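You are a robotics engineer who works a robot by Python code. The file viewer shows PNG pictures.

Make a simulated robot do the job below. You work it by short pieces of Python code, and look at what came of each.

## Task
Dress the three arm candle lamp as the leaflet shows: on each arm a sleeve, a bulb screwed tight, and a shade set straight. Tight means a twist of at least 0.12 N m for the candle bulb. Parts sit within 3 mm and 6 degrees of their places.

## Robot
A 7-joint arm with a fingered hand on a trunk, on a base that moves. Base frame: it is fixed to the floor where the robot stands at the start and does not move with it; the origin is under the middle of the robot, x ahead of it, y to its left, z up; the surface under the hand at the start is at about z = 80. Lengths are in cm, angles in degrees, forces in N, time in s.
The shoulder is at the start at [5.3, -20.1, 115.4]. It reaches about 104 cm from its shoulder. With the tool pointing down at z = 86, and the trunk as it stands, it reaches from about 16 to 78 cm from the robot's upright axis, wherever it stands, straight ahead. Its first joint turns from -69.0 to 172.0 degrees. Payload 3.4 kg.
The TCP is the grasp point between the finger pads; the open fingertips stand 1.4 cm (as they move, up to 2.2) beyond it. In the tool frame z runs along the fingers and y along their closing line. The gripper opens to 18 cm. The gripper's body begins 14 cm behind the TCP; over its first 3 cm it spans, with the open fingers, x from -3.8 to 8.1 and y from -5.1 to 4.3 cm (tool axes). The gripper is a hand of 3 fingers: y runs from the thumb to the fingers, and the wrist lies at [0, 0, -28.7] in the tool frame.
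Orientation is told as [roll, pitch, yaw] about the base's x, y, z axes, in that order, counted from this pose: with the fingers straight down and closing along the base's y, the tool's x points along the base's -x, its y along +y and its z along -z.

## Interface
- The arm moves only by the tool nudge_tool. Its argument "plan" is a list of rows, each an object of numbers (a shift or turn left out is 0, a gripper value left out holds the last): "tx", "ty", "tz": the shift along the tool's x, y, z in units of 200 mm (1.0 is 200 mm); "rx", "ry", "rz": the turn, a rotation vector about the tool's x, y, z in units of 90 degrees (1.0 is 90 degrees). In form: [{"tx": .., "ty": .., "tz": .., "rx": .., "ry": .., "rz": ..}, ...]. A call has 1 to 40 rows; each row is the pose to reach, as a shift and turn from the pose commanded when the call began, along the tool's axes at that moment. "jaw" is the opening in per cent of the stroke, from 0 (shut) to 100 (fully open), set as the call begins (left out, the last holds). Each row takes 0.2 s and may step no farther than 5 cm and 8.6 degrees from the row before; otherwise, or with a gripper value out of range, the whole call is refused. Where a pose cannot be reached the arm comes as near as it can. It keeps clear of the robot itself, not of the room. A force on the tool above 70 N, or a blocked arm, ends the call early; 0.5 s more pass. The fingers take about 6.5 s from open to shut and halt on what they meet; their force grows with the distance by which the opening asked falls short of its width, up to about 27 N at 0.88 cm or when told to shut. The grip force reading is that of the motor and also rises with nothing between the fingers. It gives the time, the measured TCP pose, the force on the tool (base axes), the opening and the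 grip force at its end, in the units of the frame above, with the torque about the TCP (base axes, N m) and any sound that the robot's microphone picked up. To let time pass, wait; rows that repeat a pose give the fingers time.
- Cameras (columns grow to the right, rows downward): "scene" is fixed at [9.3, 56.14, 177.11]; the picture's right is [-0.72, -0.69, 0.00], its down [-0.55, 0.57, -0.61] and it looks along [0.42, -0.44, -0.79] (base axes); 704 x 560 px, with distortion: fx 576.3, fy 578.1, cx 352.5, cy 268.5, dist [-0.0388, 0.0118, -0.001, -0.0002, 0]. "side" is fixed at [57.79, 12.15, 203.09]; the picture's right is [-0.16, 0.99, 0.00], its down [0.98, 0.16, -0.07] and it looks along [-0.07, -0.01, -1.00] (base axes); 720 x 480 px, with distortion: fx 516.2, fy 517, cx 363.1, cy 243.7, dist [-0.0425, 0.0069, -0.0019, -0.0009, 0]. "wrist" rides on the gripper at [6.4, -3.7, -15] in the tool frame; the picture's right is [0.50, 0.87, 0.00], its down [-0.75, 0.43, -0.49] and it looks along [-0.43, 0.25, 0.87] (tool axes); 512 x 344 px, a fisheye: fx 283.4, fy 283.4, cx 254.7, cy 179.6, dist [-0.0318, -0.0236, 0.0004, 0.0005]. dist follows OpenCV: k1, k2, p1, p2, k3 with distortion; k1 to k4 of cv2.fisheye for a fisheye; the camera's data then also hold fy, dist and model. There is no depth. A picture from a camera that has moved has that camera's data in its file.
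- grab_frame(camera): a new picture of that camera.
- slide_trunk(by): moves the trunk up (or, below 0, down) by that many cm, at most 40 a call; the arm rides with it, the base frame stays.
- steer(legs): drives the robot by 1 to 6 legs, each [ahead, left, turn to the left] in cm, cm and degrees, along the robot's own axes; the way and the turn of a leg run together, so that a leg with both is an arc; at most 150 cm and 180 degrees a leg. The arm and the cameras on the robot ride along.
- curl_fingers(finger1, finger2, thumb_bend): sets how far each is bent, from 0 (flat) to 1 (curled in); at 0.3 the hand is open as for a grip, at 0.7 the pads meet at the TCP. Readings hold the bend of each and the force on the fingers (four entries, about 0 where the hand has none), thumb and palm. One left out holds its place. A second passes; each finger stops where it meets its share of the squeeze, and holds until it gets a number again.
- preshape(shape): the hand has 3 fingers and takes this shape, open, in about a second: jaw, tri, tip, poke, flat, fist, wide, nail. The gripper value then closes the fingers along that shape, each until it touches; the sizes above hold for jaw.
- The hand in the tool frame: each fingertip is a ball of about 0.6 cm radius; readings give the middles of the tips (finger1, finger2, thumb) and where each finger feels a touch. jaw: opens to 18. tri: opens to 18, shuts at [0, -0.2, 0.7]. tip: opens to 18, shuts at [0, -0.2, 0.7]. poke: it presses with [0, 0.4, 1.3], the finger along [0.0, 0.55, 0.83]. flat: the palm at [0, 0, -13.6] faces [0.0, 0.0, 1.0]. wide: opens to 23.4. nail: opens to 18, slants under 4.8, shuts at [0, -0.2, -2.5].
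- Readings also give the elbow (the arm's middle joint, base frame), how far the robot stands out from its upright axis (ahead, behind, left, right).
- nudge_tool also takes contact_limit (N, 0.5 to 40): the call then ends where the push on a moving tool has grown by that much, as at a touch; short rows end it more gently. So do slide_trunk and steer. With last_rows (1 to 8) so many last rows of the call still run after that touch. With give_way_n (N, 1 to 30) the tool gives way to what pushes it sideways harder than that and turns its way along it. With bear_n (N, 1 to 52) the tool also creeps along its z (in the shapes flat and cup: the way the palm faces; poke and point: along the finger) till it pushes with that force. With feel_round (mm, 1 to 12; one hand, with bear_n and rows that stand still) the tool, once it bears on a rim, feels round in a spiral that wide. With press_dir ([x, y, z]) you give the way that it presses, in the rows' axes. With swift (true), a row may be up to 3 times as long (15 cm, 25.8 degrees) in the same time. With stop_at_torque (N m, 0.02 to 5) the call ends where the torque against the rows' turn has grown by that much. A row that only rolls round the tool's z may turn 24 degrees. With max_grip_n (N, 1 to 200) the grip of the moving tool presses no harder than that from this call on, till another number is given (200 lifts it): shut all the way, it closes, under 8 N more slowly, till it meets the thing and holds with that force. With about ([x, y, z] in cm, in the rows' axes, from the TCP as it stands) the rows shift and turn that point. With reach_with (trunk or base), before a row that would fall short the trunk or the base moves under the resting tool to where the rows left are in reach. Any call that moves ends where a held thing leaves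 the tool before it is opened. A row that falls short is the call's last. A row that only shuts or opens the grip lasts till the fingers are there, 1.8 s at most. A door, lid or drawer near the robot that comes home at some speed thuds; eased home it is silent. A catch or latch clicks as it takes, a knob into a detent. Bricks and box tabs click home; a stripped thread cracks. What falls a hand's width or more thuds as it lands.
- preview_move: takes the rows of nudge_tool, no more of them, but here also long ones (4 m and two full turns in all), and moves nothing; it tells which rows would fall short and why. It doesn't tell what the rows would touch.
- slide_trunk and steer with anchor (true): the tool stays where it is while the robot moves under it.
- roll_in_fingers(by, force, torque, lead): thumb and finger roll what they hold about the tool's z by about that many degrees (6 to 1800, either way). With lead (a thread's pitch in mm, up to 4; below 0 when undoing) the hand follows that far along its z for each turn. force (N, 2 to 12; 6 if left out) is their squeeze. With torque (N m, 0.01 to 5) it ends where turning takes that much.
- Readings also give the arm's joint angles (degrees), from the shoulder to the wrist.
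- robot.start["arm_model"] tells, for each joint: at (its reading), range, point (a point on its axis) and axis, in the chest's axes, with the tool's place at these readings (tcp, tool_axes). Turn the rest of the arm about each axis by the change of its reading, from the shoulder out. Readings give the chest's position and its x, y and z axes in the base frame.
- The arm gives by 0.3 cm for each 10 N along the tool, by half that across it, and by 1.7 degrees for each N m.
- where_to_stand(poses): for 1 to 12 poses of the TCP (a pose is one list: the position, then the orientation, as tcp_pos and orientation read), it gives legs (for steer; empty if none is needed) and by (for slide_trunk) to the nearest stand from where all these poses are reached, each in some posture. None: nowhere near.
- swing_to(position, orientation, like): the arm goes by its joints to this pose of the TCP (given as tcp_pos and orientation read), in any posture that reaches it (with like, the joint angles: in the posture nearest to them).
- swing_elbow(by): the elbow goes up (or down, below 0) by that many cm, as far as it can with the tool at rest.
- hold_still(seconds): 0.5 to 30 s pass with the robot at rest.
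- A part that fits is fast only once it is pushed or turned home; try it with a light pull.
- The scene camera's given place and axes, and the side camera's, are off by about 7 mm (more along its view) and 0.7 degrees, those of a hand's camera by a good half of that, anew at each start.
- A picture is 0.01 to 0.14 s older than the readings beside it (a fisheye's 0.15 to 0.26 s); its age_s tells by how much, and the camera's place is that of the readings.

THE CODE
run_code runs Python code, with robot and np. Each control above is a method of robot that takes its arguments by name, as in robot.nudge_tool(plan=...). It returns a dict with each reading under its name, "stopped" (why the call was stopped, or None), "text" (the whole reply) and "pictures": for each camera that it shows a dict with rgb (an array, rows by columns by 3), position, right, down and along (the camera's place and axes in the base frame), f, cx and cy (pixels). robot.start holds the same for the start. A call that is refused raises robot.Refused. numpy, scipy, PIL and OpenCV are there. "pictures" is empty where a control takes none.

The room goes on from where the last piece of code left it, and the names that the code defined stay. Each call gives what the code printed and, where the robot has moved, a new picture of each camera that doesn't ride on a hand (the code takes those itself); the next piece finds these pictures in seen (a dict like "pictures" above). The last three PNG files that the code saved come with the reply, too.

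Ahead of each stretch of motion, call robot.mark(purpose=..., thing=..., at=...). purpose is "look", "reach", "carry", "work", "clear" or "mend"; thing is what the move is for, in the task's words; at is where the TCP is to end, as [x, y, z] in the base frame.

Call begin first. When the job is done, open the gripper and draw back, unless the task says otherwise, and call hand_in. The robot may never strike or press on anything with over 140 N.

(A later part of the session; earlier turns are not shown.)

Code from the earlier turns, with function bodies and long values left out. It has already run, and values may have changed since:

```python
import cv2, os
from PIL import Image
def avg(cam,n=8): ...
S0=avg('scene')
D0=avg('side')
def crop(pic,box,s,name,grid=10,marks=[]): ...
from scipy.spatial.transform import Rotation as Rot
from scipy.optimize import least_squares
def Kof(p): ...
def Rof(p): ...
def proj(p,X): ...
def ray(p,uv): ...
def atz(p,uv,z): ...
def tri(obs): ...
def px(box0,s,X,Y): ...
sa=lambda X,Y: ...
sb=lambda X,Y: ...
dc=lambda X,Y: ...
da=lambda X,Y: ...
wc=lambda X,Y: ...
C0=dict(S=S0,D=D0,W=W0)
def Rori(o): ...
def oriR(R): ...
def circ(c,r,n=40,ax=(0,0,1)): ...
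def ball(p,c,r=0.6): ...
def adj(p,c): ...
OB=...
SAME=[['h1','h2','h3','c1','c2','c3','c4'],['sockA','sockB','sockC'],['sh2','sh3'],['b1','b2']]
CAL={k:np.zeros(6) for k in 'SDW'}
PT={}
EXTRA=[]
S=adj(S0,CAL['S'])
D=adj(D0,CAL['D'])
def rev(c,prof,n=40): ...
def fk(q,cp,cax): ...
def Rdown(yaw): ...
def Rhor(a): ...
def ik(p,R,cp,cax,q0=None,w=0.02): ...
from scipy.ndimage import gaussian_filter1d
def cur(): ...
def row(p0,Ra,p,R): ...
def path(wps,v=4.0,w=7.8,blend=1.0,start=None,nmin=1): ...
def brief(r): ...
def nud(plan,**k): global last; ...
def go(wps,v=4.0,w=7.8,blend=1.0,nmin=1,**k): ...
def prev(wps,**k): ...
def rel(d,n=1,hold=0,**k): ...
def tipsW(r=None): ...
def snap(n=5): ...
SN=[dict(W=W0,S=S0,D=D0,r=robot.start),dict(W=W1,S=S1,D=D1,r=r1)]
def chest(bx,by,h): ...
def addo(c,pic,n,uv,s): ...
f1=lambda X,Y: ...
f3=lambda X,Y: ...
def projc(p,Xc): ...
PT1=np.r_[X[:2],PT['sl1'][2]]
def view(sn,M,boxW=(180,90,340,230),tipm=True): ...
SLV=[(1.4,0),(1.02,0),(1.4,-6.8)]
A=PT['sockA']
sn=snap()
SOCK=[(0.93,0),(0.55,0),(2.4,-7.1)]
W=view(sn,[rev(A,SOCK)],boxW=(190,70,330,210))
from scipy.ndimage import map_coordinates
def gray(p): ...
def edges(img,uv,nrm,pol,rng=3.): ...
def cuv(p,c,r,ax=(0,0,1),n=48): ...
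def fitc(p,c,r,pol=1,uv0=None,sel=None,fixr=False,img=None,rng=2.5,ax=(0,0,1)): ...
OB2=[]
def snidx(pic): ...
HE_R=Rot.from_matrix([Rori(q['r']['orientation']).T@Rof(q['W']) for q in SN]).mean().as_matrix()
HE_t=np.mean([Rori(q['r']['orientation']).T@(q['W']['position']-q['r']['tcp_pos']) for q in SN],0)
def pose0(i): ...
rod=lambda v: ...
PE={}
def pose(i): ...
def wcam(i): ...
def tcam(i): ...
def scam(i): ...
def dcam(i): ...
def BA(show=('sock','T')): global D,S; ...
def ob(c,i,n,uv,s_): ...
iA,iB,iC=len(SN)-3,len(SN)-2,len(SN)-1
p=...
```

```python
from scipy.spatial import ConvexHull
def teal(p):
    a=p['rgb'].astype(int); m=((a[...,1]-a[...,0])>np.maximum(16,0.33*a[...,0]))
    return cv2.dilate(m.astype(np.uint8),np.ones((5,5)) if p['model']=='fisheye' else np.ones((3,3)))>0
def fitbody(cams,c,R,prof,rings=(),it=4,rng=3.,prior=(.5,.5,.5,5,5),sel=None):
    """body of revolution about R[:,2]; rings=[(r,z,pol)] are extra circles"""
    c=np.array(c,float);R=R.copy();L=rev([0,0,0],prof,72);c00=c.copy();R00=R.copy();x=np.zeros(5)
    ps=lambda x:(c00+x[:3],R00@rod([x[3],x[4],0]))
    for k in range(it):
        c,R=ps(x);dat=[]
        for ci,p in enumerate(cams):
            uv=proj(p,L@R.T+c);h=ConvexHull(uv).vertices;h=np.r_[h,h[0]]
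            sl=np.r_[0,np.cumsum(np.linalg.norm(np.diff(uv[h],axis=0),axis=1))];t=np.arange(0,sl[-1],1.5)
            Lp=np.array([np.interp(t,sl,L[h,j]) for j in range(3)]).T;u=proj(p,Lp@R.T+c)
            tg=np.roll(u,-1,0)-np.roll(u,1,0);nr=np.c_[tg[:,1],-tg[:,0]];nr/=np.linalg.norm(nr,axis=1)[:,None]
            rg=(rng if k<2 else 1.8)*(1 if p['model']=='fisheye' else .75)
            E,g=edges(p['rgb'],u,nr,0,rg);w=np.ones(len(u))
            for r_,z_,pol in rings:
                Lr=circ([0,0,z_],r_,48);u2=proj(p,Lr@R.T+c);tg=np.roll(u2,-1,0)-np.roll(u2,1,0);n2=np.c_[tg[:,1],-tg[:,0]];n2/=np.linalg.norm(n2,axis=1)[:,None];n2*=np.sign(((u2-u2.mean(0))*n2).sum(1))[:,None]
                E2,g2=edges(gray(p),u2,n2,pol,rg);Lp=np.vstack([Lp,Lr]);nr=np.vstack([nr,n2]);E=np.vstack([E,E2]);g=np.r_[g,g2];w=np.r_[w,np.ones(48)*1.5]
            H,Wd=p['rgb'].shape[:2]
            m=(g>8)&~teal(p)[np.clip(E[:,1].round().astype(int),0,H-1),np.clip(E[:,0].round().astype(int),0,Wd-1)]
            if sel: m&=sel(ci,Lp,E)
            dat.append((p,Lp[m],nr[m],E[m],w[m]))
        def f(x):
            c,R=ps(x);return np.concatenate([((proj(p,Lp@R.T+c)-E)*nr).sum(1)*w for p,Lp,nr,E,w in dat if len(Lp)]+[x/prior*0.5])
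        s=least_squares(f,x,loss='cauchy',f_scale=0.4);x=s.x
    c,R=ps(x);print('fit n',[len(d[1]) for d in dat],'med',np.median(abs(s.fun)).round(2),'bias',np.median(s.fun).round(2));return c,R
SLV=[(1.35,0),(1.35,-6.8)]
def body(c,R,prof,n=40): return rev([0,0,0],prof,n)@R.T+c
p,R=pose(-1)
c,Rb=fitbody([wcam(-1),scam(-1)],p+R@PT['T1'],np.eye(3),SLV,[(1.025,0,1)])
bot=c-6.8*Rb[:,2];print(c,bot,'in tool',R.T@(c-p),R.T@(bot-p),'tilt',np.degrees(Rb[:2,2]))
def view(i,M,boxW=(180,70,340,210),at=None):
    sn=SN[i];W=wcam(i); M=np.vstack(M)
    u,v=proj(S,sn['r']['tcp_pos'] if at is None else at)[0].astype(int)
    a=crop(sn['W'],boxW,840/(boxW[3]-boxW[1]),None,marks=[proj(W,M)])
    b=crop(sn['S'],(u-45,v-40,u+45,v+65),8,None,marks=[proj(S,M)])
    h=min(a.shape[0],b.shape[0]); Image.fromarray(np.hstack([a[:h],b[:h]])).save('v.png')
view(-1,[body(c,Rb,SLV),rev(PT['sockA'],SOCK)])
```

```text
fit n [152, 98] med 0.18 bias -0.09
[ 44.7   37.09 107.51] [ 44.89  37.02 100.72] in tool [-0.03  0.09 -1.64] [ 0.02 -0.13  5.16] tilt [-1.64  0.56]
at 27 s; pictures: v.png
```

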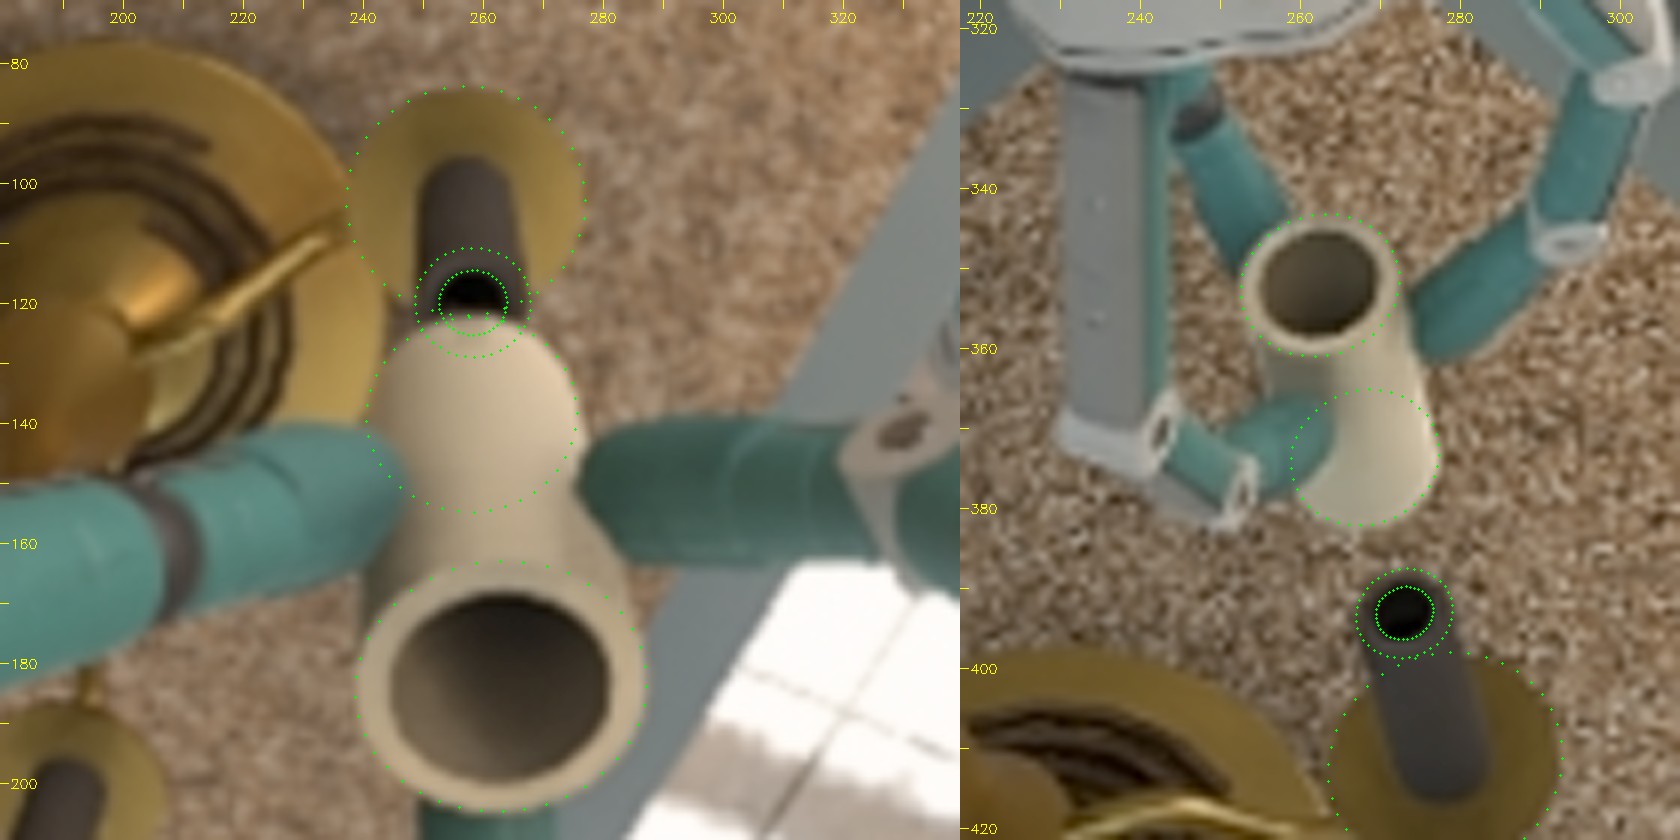

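```python
def upright(a):
    v=np.cross(a,[0,0,1.]);s=np.linalg.norm(v); return Rot.from_rotvec(v/max(s,1e-9)*np.arctan2(s,a[2])).as_matrix()
def target(pt,axis,goal,i=-1):
    """tool pose that brings the held point pt to goal with its axis upright"""
    p,R=pose(i);Q=upright(axis);return np.array(goal)+Q@(p-pt),Q@R
A=PT['sockA']
pt_,Rt_=target(bot,Rb[:,2],A+[0,0,0.6]);print(pt_,oriR(Rt_))
inh=(R.T@(c-p),R.T@Rb)
nud(path([(pt_,Rt_)],v=1.8,start=pose(-1))[0])
def refit(prof,rings=(),**k):
    global inh
    snap();p,R=pose(-1)
    c,Rb=fitbody([wcam(-1),scam(-1)],p+R@inh[0],R@inh[1],prof,rings,**k);inh=(R.T@(c-p),R.T@Rb);return c,Rb
c,Rb=refit(SLV,[(1.025,0,1)]);bot=c-6.8*Rb[:,2];print('foot-socket',bot-A,'tilt',np.degrees(Rb[:2,2]))
SOCK=[(0.9,0),(0.9,-7.0),(2.4,-7.1)]
view(-1,[body(c,Rb,SLV),rev(A,SOCK)])
```

```text
[ 44.69  37.2  100.47] [ 1.81 -0.38 85.1 ]
clock: 28.1 | tcp_pos: [44.78, 37.13, 100.48] | orientation: [1.8, -0.6, 85.1] | wrist_force: [0.2, -0.2, 0.0] | moment: [0.0, 0.08, 0.0] | finger_gap: 2.34 | grasp_force: 7.1 | finger forces: [6.3, 6.4, 0.0, 0.1, 5.6, 0.0] | fingertips: [[1.47, 0.84, 0.7], [-1.59, 0.89, 0.76], [-0.03, -1.6, 0.56]] | touch: [[1.1, 0.81, 0.74], [-1.21, 0.79, 0.71], [0.05, -1.23, 0.7]] | joint angles: [-31.9, 120.2, 34.4, 128.4, -71.0, 71.4, 100.2] | elbow: [52.25, 3.38, 139.46] | joints allow a turn about the tool's z of: [90.0, -270.0]
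fit n [148, 94] med 0.25 bias -0.14
foot-socket [ 0.02 -0.03  0.58] tilt [ 0.09 -0.17]
at 28 s; pictures: scene, side, v.png
```

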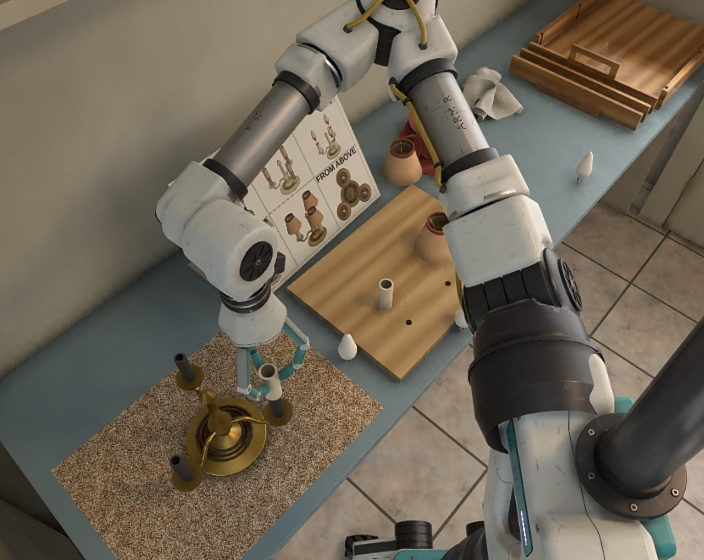

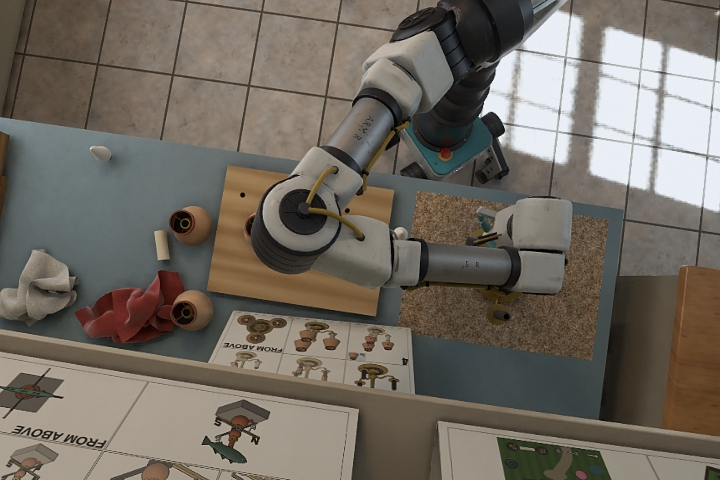

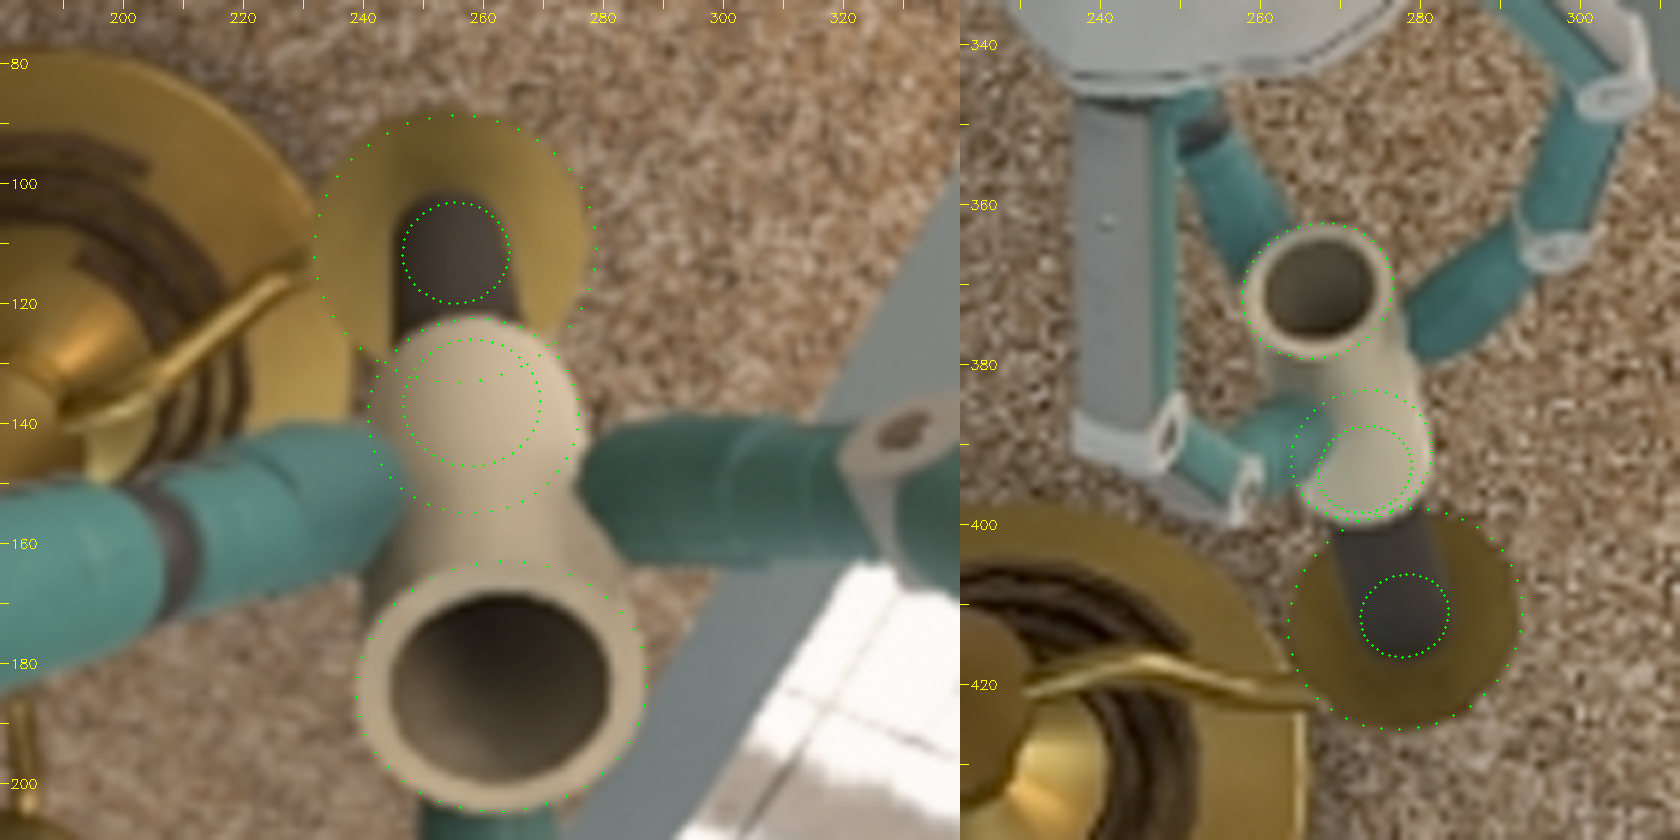

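```python
def down(dxy,zs,**k):
    p,R=cur(); return nud([row(p,R,p+np.r_[dxy,-z],R) for z in zs],**k)
down([0.03,-0.02],list(np.arange(0.25,1.3,0.25))+list(np.arange(1.75,7.3,0.5))+[7.5,7.7,7.9],contact_limit=3)
c,Rb=refit(SLV,[(1.025,0,1)]);bot=c-6.8*Rb[:,2];print('foot-socket',bot-A,'tilt',np.degrees(Rb[:2,2]))
view(-1,[body(c,Rb,SLV),rev(A,SOCK)])
```

```text
clock: 32.8 | tcp_pos: [44.92, 37.03, 92.97] | orientation: [1.8, -0.6, 85.1] | wrist_force: [-0.1, 1.2, 2.2] | moment: [0.0, -0.02, -0.02] | finger_gap: 2.37 | grasp_force: 7.0 | finger forces: [6.6, 7.1, 0.1, 0.0, 4.9, 0.0] | fingertips: [[1.47, 0.84, 0.7], [-1.5, 1.0, 0.71], [-0.01, -1.71, 0.65]] | touch: [[1.11, 0.72, 0.73], [-1.2, 0.82, 0.71], [0.08, -1.19, 0.64]] | joint angles: [-41.8, 122.4, 31.5, 128.6, -80.3, 62.0, 103.9] | elbow: [53.74, 5.86, 137.56] | joints allow a turn about the tool's z of: [70.0, -270.0] | stopped in row 20: the force on the tool changed by as much as was asked; the commanded pose now lies on the row's line, as far along as the tool got
fit n [144, 87] med 0.24 bias -0.18
foot-socket [ 0.09 -0.09 -7.03] tilt [-0.05 -0.17]
at 33 s; pictures: scene, side, v.png
```

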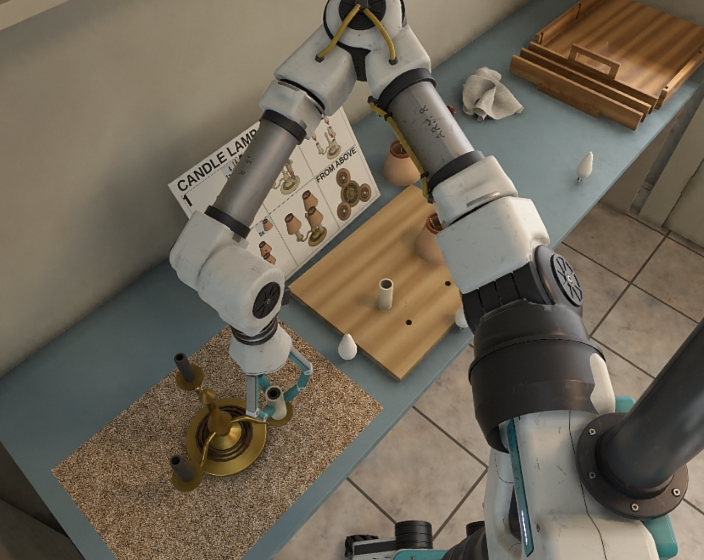

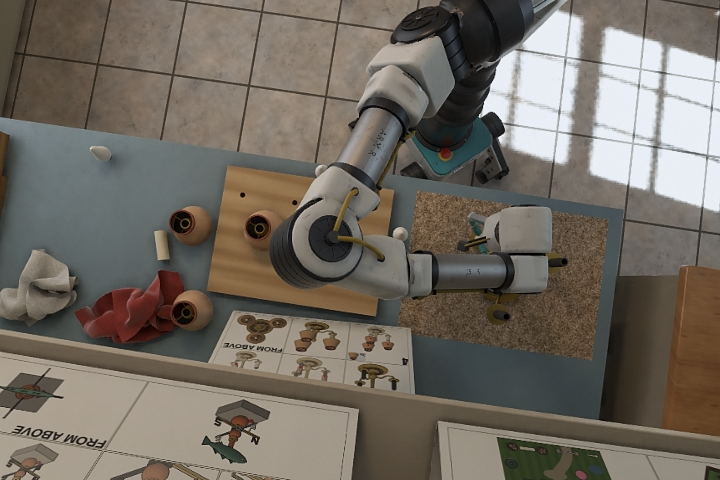

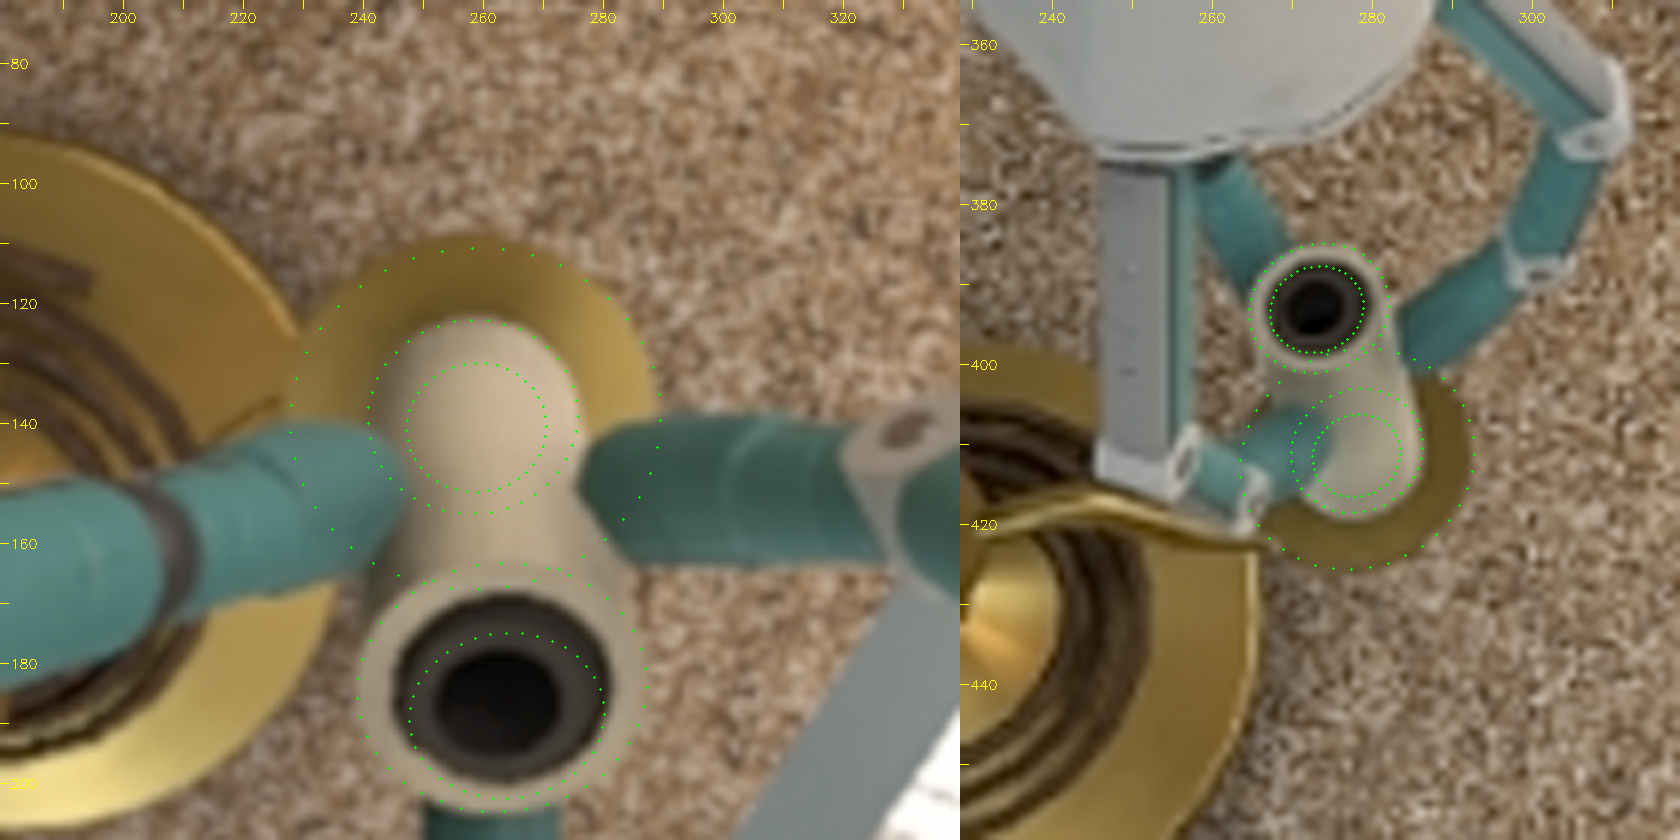

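```python
u,r_,sd,_=fitc(wcam(-1),A,.6,1,uv0=px((180,70),6,497,702),rng=2);print(u,r_,sd);ob('W',-1,'sockA',u,0.3)
X=PT['sl2']
wp=[([44.9,37.0,99],None),([X[0],X[1]+3,96],Rdown(85)),([X[0],X[1],92.5],Rdown(85))]
pr=prev(wp+[([X[0],X[1],87.1],Rdown(85))])
if 'every row is in reach' in pr['text']:
    robot.mark(purpose='clear',thing='sleeve',at=[44.9,37.0,99])
    nud([{}],jaw=27)
    robot.mark(purpose='reach',thing='sleeve',at=[float(X[0]),float(X[1]),87.1])
    go(wp,v=3.2)
    snap(); view(-1,[rev(X,SLV+[(1.02,0)])])
```

```text
[262.48 186.91] 0.5903217356150012 0.12462628489721941
13 every row is in reach
fingertips at the last pose, as now bent (base frame): [[47.3, 5.2, 86.2], [47.5, 8.2, 86.2], [49.9, 6.4, 86.2]]
clock: 34.2 | tcp_pos: [44.93, 37.01, 92.92] | orientation: [1.8, -0.6, 85.1] | wrist_force: [0.0, -0.6, 0.5] | mean force: [0.16, 0.25, 0.72] | moment: [0.01, -0.02, -0.05] | finger_gap: 4.82 | grasp_force: 0.0 | finger forces: [0.1, 0.0, 0.0, 0.1, 0.0, 0.0] | fingertips: [[2.57, 1.52, 0.71], [-2.57, 1.52, 0.62], [-0.01, -3.03, 0.68]] | joint angles: [-41.8, 122.3, 31.5, 128.6, -80.4, 62.0, 104.0] | elbow: [53.74, 5.86, 137.56] | joints allow a turn about the tool's z of: [70.0, -270.0]
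clock: 38.6 | tcp_pos: [48.24, 6.69, 92.3] | orientation: [0.0, 0.0, 85.2] | wrist_force: [0.9, 0.0, -0.4] | moment: [0.0, 0.0, -0.01] | finger_gap: 4.87 | grasp_force: 0.1 | finger forces: [0.1, 0.0, 0.1, 0.0, 0.0, 0.0] | fingertips: [[2.57, 1.52, 0.71], [-2.71, 1.48, 0.73], [-0.01, -3.03, 0.68]] | joint angles: [-55.6, 46.3, 73.8, 132.2, -101.6, 110.1, 47.2] | elbow: [25.46, -18.05, 109.79] | joints allow a turn about the tool's z of: [120.0, -220.0]
at 39 s; pictures: scene, side, v.png
```

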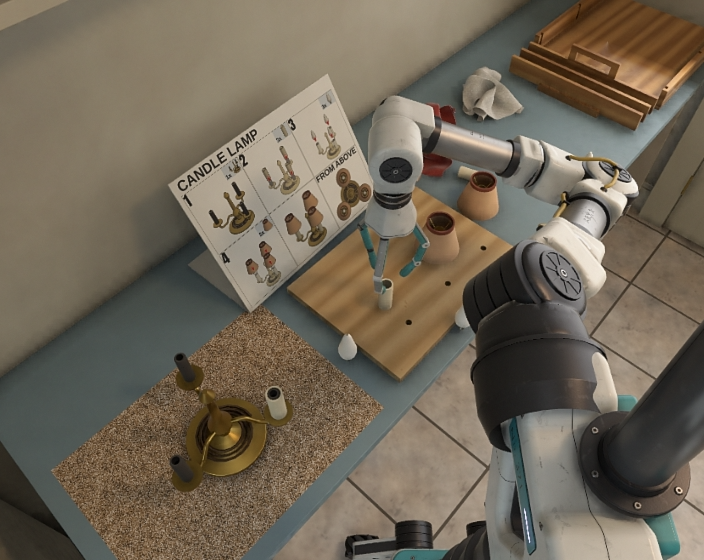

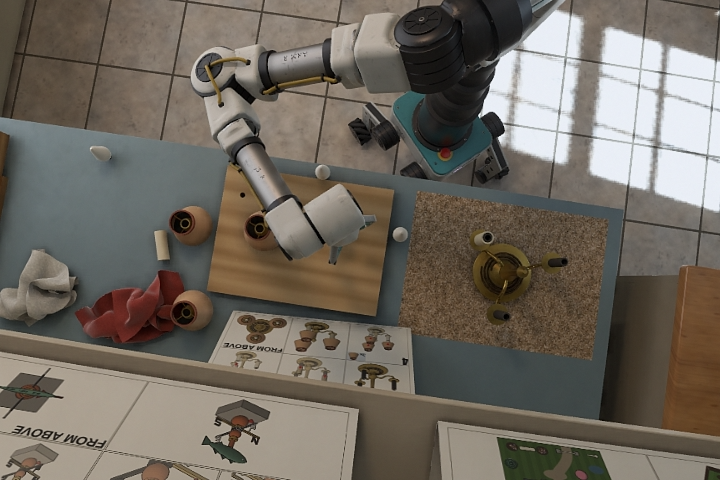

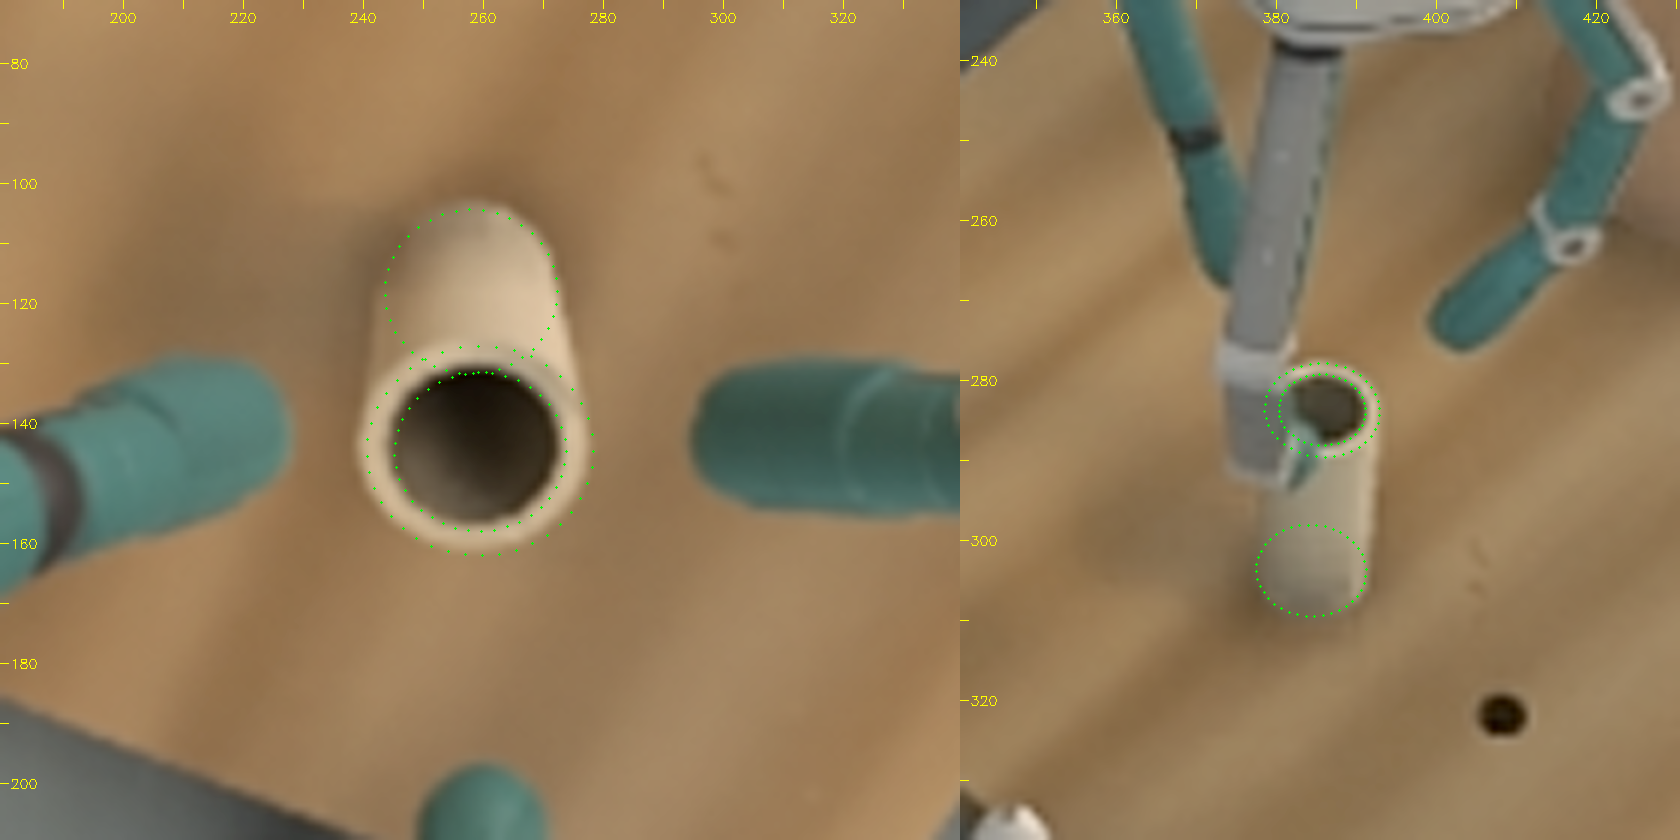

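```python
def autoobs(i,names):
    w=wcam(i);T=teal(w)
    for n in names:
        r0=1.025 if n[:2]=='sl' else .59
        uv=proj(w,circ(PT[n],r0*1.4))
        if uv.min()<6 or uv[:,0].max()>505 or uv[:,1].max()>337 or T[uv[:,1].astype(int),uv[:,0].astype(int)].any(): continue
        u,r_,sd,_=fitc(w,PT[n],r0,1,rng=3)
        ok=abs(r_-r0)<0.06 and sd<0.3
        print(n,u-proj(w,PT[n])[0],round(r_,2),round(sd,2),ok)
        if ok: ob('W',i,n,u,0.25)
autoobs(-1,['sl2','h1','h2','h3']); BA(('sock','sl2','b'))
X=PT['sl2']
def goc(wps,v=4.0,w=7.8,blend=1.0,**k): return nud(path(wps,v,w,blend,start=pose(-1))[0],**k)
goc([([X[0],X[1],90.5],Rdown(85)),([X[0],X[1],X[2]-1.6],Rdown(85))],v=1.6,jaw=22)
snap();u,r_,sd,cc=fitc(wcam(-1),X,1.025,1,rng=4);print(u,r_,sd)
if abs(r_-1.025)<0.05 and np.hypot(*(u-[262.4,183.6]))<4:
    nud([{}],jaw=0,max_grip_n=7);snap()
view(-1,[rev(X,SLV+[(1.02,0)])])
```

```text
sl2 [-1.02 -0.99] 1.03 0.12 True
h2 [-0.36 -1.  ] 0.59 0.06 True
cost 42.3 250 {'S': array([ 0.18,  0.09,  0.08, -0.41, -0.17,  0.4 ]), 'D': array([ 0.2 ,  0.16,  0.62, -0.27,  0.2 , -0.11]), 'W': array([-0.49, -0.14, -0.35,  0.73,  0.43, -0.24])} [0.05 0.07 0.09 0.13 0.12 0.13]
b1 [45.99 19.45 88.87] [0.08 0.07 0.14]
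b2 [34.53 -0.6  88.88] [0.1  0.1  0.14]
sl2 [48.39  6.46 88.74] [0.06 0.05 0.11]
sockA [44.7  37.2  94.66] [0.06 0.05 0.12]
sockB [60.49 43.44 94.63] [0.08 0.07 0.12]
sockC [47.18 53.97 94.65] [0.08 0.08 0.12]
2 [ 0.05 -0.02 -0.01  0.02 -0.03  0.07]
5 [-0. -0. -0.  0. -0.  0.]
6 [-0.   -0.02  0.    0.   -0.    0.  ]
7 [ 0.02 -0.08 -0.04 -0.17 -0.1  -0.06]
9 [-0.06  0.03  0.03 -0.   -0.01  0.  ]
10 [-0.04  0.01 -0.01  0.03  0.   -0.01]
  big W 6 T1 [0.22 0.48]
  big W 7 T1 [-0.28 -0.63]
clock: 40.2 | tcp_pos: [48.44, 6.42, 87.29] | orientation: [0.0, -0.2, 84.8] | wrist_force: [0.5, 0.1, 0.7] | moment: [-0.01, -0.01, 0.01] | finger_gap: 3.93 | grasp_force: 0.0 | finger forces: [0.1, 0.0, 0.1, 0.0, 0.1, 0.0] | fingertips: [[2.19, 1.33, 0.71], [-2.32, 1.25, 0.64], [-0.03, -2.59, 0.81]] | joint angles: [-55.9, 43.2, 66.3, 130.7, -108.2, 103.9, 44.7] | elbow: [23.25, -17.8, 108.69] | joints allow a turn about the tool's z of: [130.0, -210.0]
[261.97 181.21] 1.0233814095774307 0.14392476085388484
clock: 41.3 | tcp_pos: [48.44, 6.42, 87.3] | orientation: [0.0, -0.2, 84.8] | wrist_force: [0.1, -0.5, 0.4] | mean force: [0.05, -0.05, 0.17] | moment: [-0.02, 0.02, 0.01] | finger_gap: 2.39 | grasp_force: 7.3 | finger forces: [4.3, 4.7, 0.0, 0.0, 5.0, 0.0] | fingertips: [[1.52, 0.87, 0.67], [-1.66, 0.87, 0.75], [-0.04, -1.55, 0.55]] | touch: [[1.13, 0.76, 0.68], [-1.16, 0.69, 0.67], [-0.04, -1.08, 0.62]] | joint angles: [-55.9, 43.2, 66.3, 130.7, -108.2, 103.9, 44.7] | elbow: [23.25, -17.8, 108.69] | joints allow a turn about the tool's z of: [130.0, -210.0]
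at 41 s; pictures: scene, side, v.png
```

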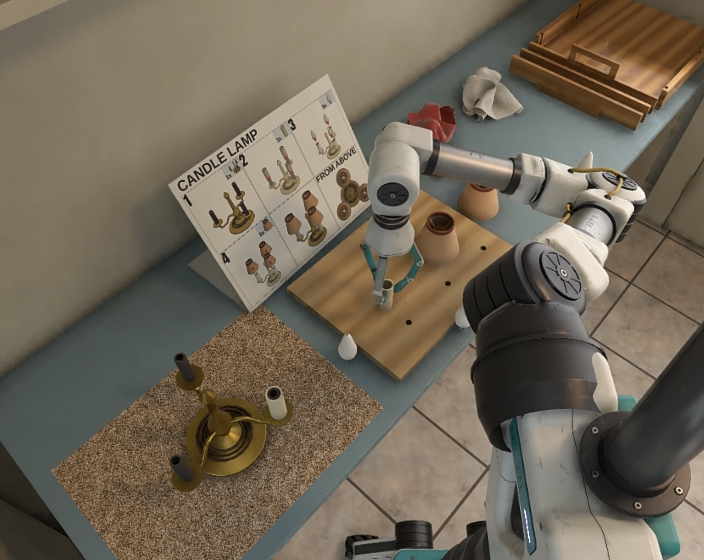

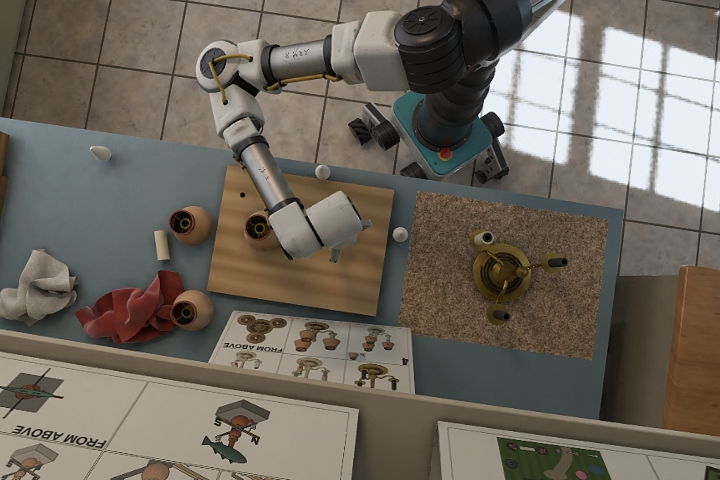

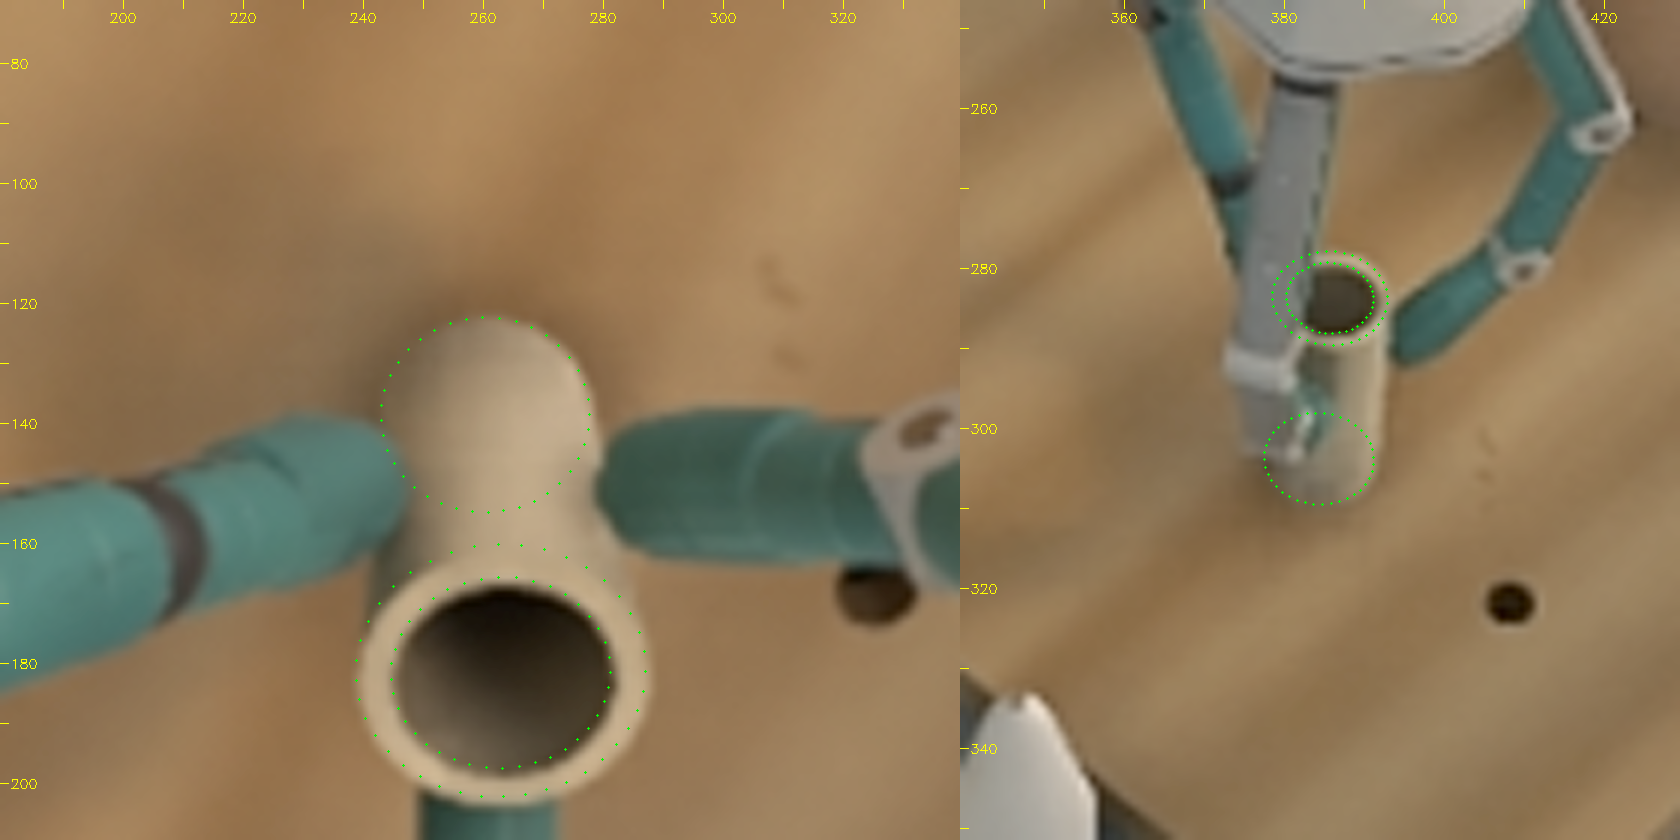

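```python
C=PT['sockC']
wp=[([48.4,7.5,93],None),([48,16,101],None),([47,32,106.5],None),([C[0],C[1],106.3],Rdown(85))]
pr=prev(wp+[([C[0],C[1],92.8],None)])
if 'every row is in reach' in pr['text']:
    robot.mark(purpose='carry',thing='sleeve',at=[float(C[0]),float(C[1]),93.0])
    goc(wp,v=3.4)
    inh=(np.array([0,0,-1.5]),np.diag([1.,-1,-1]))
    c,Rb=refit(SLV,[(1.025,0,1)]);bot=c-6.8*Rb[:,2];print('foot-socket',bot-C,'tilt',np.degrees(Rb[:2,2]),inh[0])
    SOCK=[(0.59,0),(0.97,-7.0),(2.4,-7.03)]
    view(-1,[body(c,Rb,SLV),rev(C,SOCK)])
```

```text
20 every row is in reach
fingertips at the last pose, as now bent (base frame): [[46.2, 52.6, 91.8], [46.5, 55.6, 91.8], [48.8, 53.8, 91.9]]
clock: 45.9 | tcp_pos: [47.34, 54.01, 106.23] | orientation: [0.0, 0.1, 85.1] | wrist_force: [-0.2, 0.2, -1.1] | moment: [0.01, 0.01, 0.01] | finger_gap: 2.33 | grasp_force: 7.1 | finger forces: [6.5, 7.1, 0.0, 0.1, 5.4, 0.1] | fingertips: [[1.51, 0.99, 0.66], [-1.66, 0.87, 0.75], [0.05, -1.46, 0.72]] | touch: [[1.04, 0.91, 0.71], [-1.24, 0.8, 0.67], [-0.04, -1.14, 0.69]] | joint angles: [-54.0, 140.5, 62.1, 102.1, -66.2, 80.6, 102.1] | elbow: [54.64, 19.46, 139.73] | joints allow a turn about the tool's z of: [70.0, -270.0]
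fit n [146, 100] med 0.21 bias -0.0
foot-socket [ 0.03 -0.02  6.46] tilt [-1.15  0.95] [ 0.03  0.18 -1.71]
at 46 s; pictures: scene, side, v.png
```

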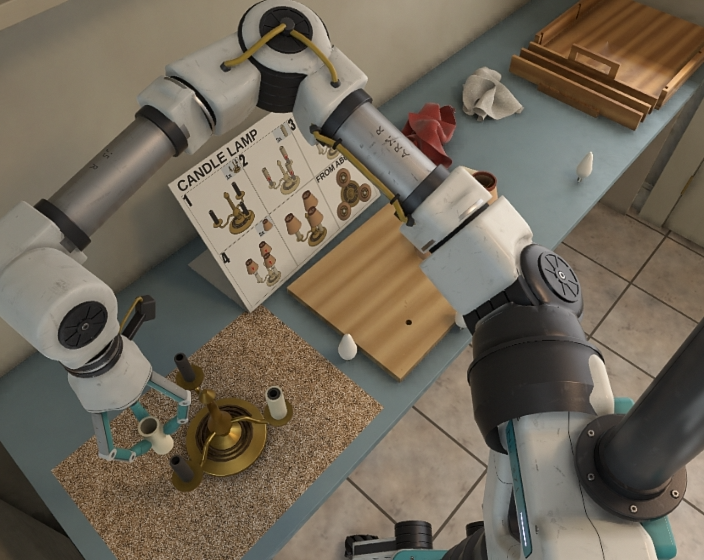

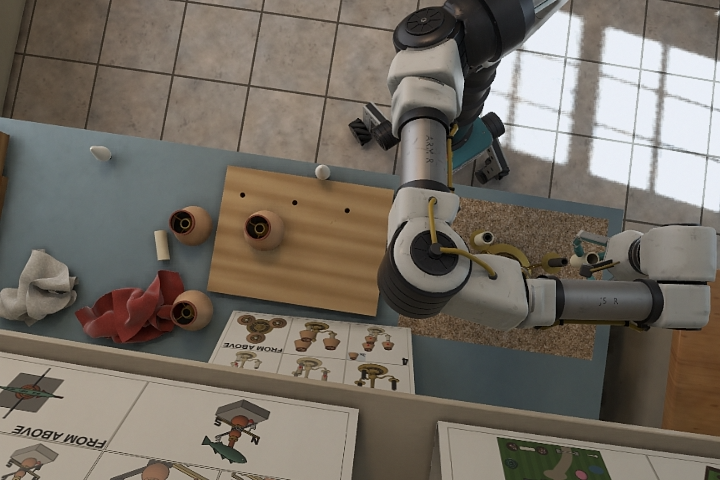

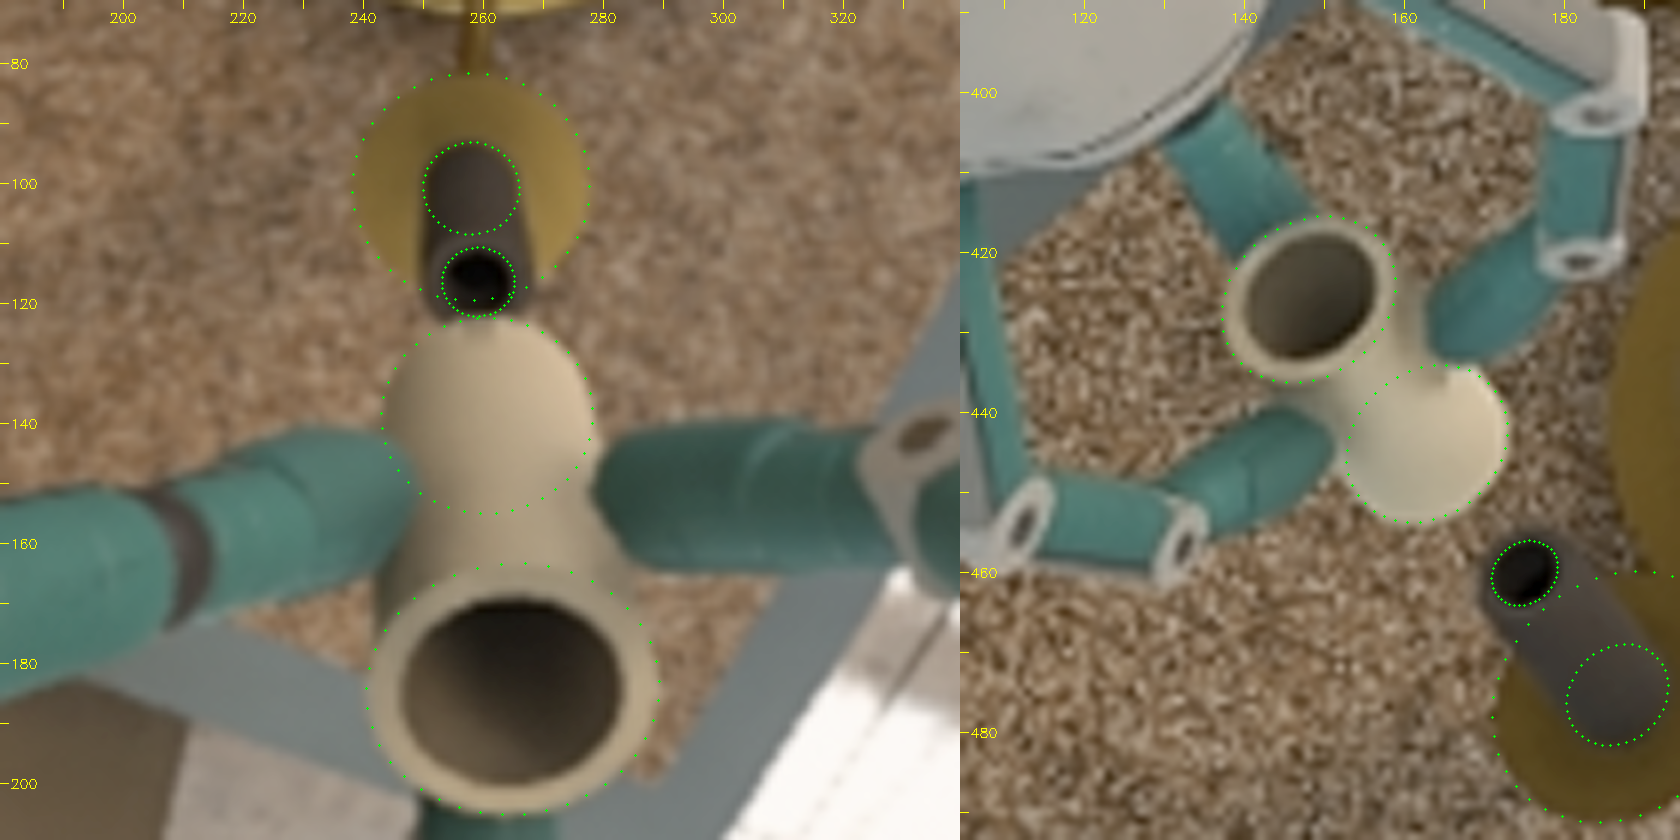

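```python
autoobs(-1,['sockC'])
pt_,Rt_=target(bot,Rb[:,2],C+[0,0,0.6])
goc([(pt_,Rt_)],v=1.8)
c,Rb=refit(SLV,[(1.025,0,1)]);bot=c-6.8*Rb[:,2];e=bot-C;print('foot-socket',e,'tilt',np.degrees(Rb[:2,2]))
if np.hypot(*e[:2])<0.25:
    down(-e[:2],list(np.arange(0.25,1.3,0.25))+list(np.arange(1.75,7.3,0.5))+[7.5,7.7,7.9,8.1],contact_limit=3)
    c,Rb=refit(SLV,[(1.025,0,1)]);bot=c-6.8*Rb[:,2];print('foot-socket',bot-C,'tilt',np.degrees(Rb[:2,2]))
view(-1,[body(c,Rb,SLV),rev(C,SOCK)])
```

```text
sockC [-0.03  0.39] 0.56 0.26 True
clock: 48.3 | tcp_pos: [47.21, 53.92, 100.24] | orientation: [1.1, -0.7, 85.1] | wrist_force: [-0.5, 0.4, -0.9] | moment: [-0.01, -0.02, 0.01] | finger_gap: 2.34 | grasp_force: 6.9 | finger forces: [6.7, 7.0, 0.1, 0.1, 4.9, 0.0] | fingertips: [[1.51, 0.99, 0.66], [-1.47, 1.02, 0.7], [0.05, -1.46, 0.72]] | touch: [[1.04, 0.93, 0.78], [-1.09, 0.88, 0.66], [0.0, -1.13, 0.75]] | joint angles: [-56.5, 140.4, 56.8, 104.4, -68.5, 72.6, 102.3] | elbow: [55.37, 19.94, 138.15] | joints allow a turn about the tool's z of: [70.0, -270.0]
fit n [153, 97] med 0.2 bias -0.0
foot-socket [-0.12 -0.1   0.54] tilt [-0.21 -0.48]
clock: 52.9 | tcp_pos: [47.34, 54.14, 92.74] | orientation: [1.2, -0.6, 85.2] | wrist_force: [1.1, -0.6, 0.7] | moment: [-0.01, -0.03, 0.05] | finger_gap: 2.41 | grasp_force: 7.0 | finger forces: [7.2, 7.4, 0.0, 0.0, 5.0, 0.1] | fingertips: [[1.46, 1.01, 0.65], [-1.47, 1.02, 0.7], [0.06, -1.5, 0.52]] | touch: [[1.07, 0.88, 0.56], [-1.2, 0.85, 0.62], [0.0, -1.12, 0.7]] | joint angles: [-62.8, 142.0, 53.4, 104.2, -74.0, 65.3, 104.0] | elbow: [56.52, 22.1, 135.1] | joints allow a turn about the tool's z of: [70.0, -270.0] | stopped in row 20: the force on the tool changed by as much as was asked; the commanded pose now lies on the row's line, as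 far along as the tool got
fit n [154, 92] med 0.3 bias 0.04
foot-socket [ 0.02  0.07 -6.92] tilt [-0.11  0.19]
at 53 s; pictures: scene, side, v.png
```

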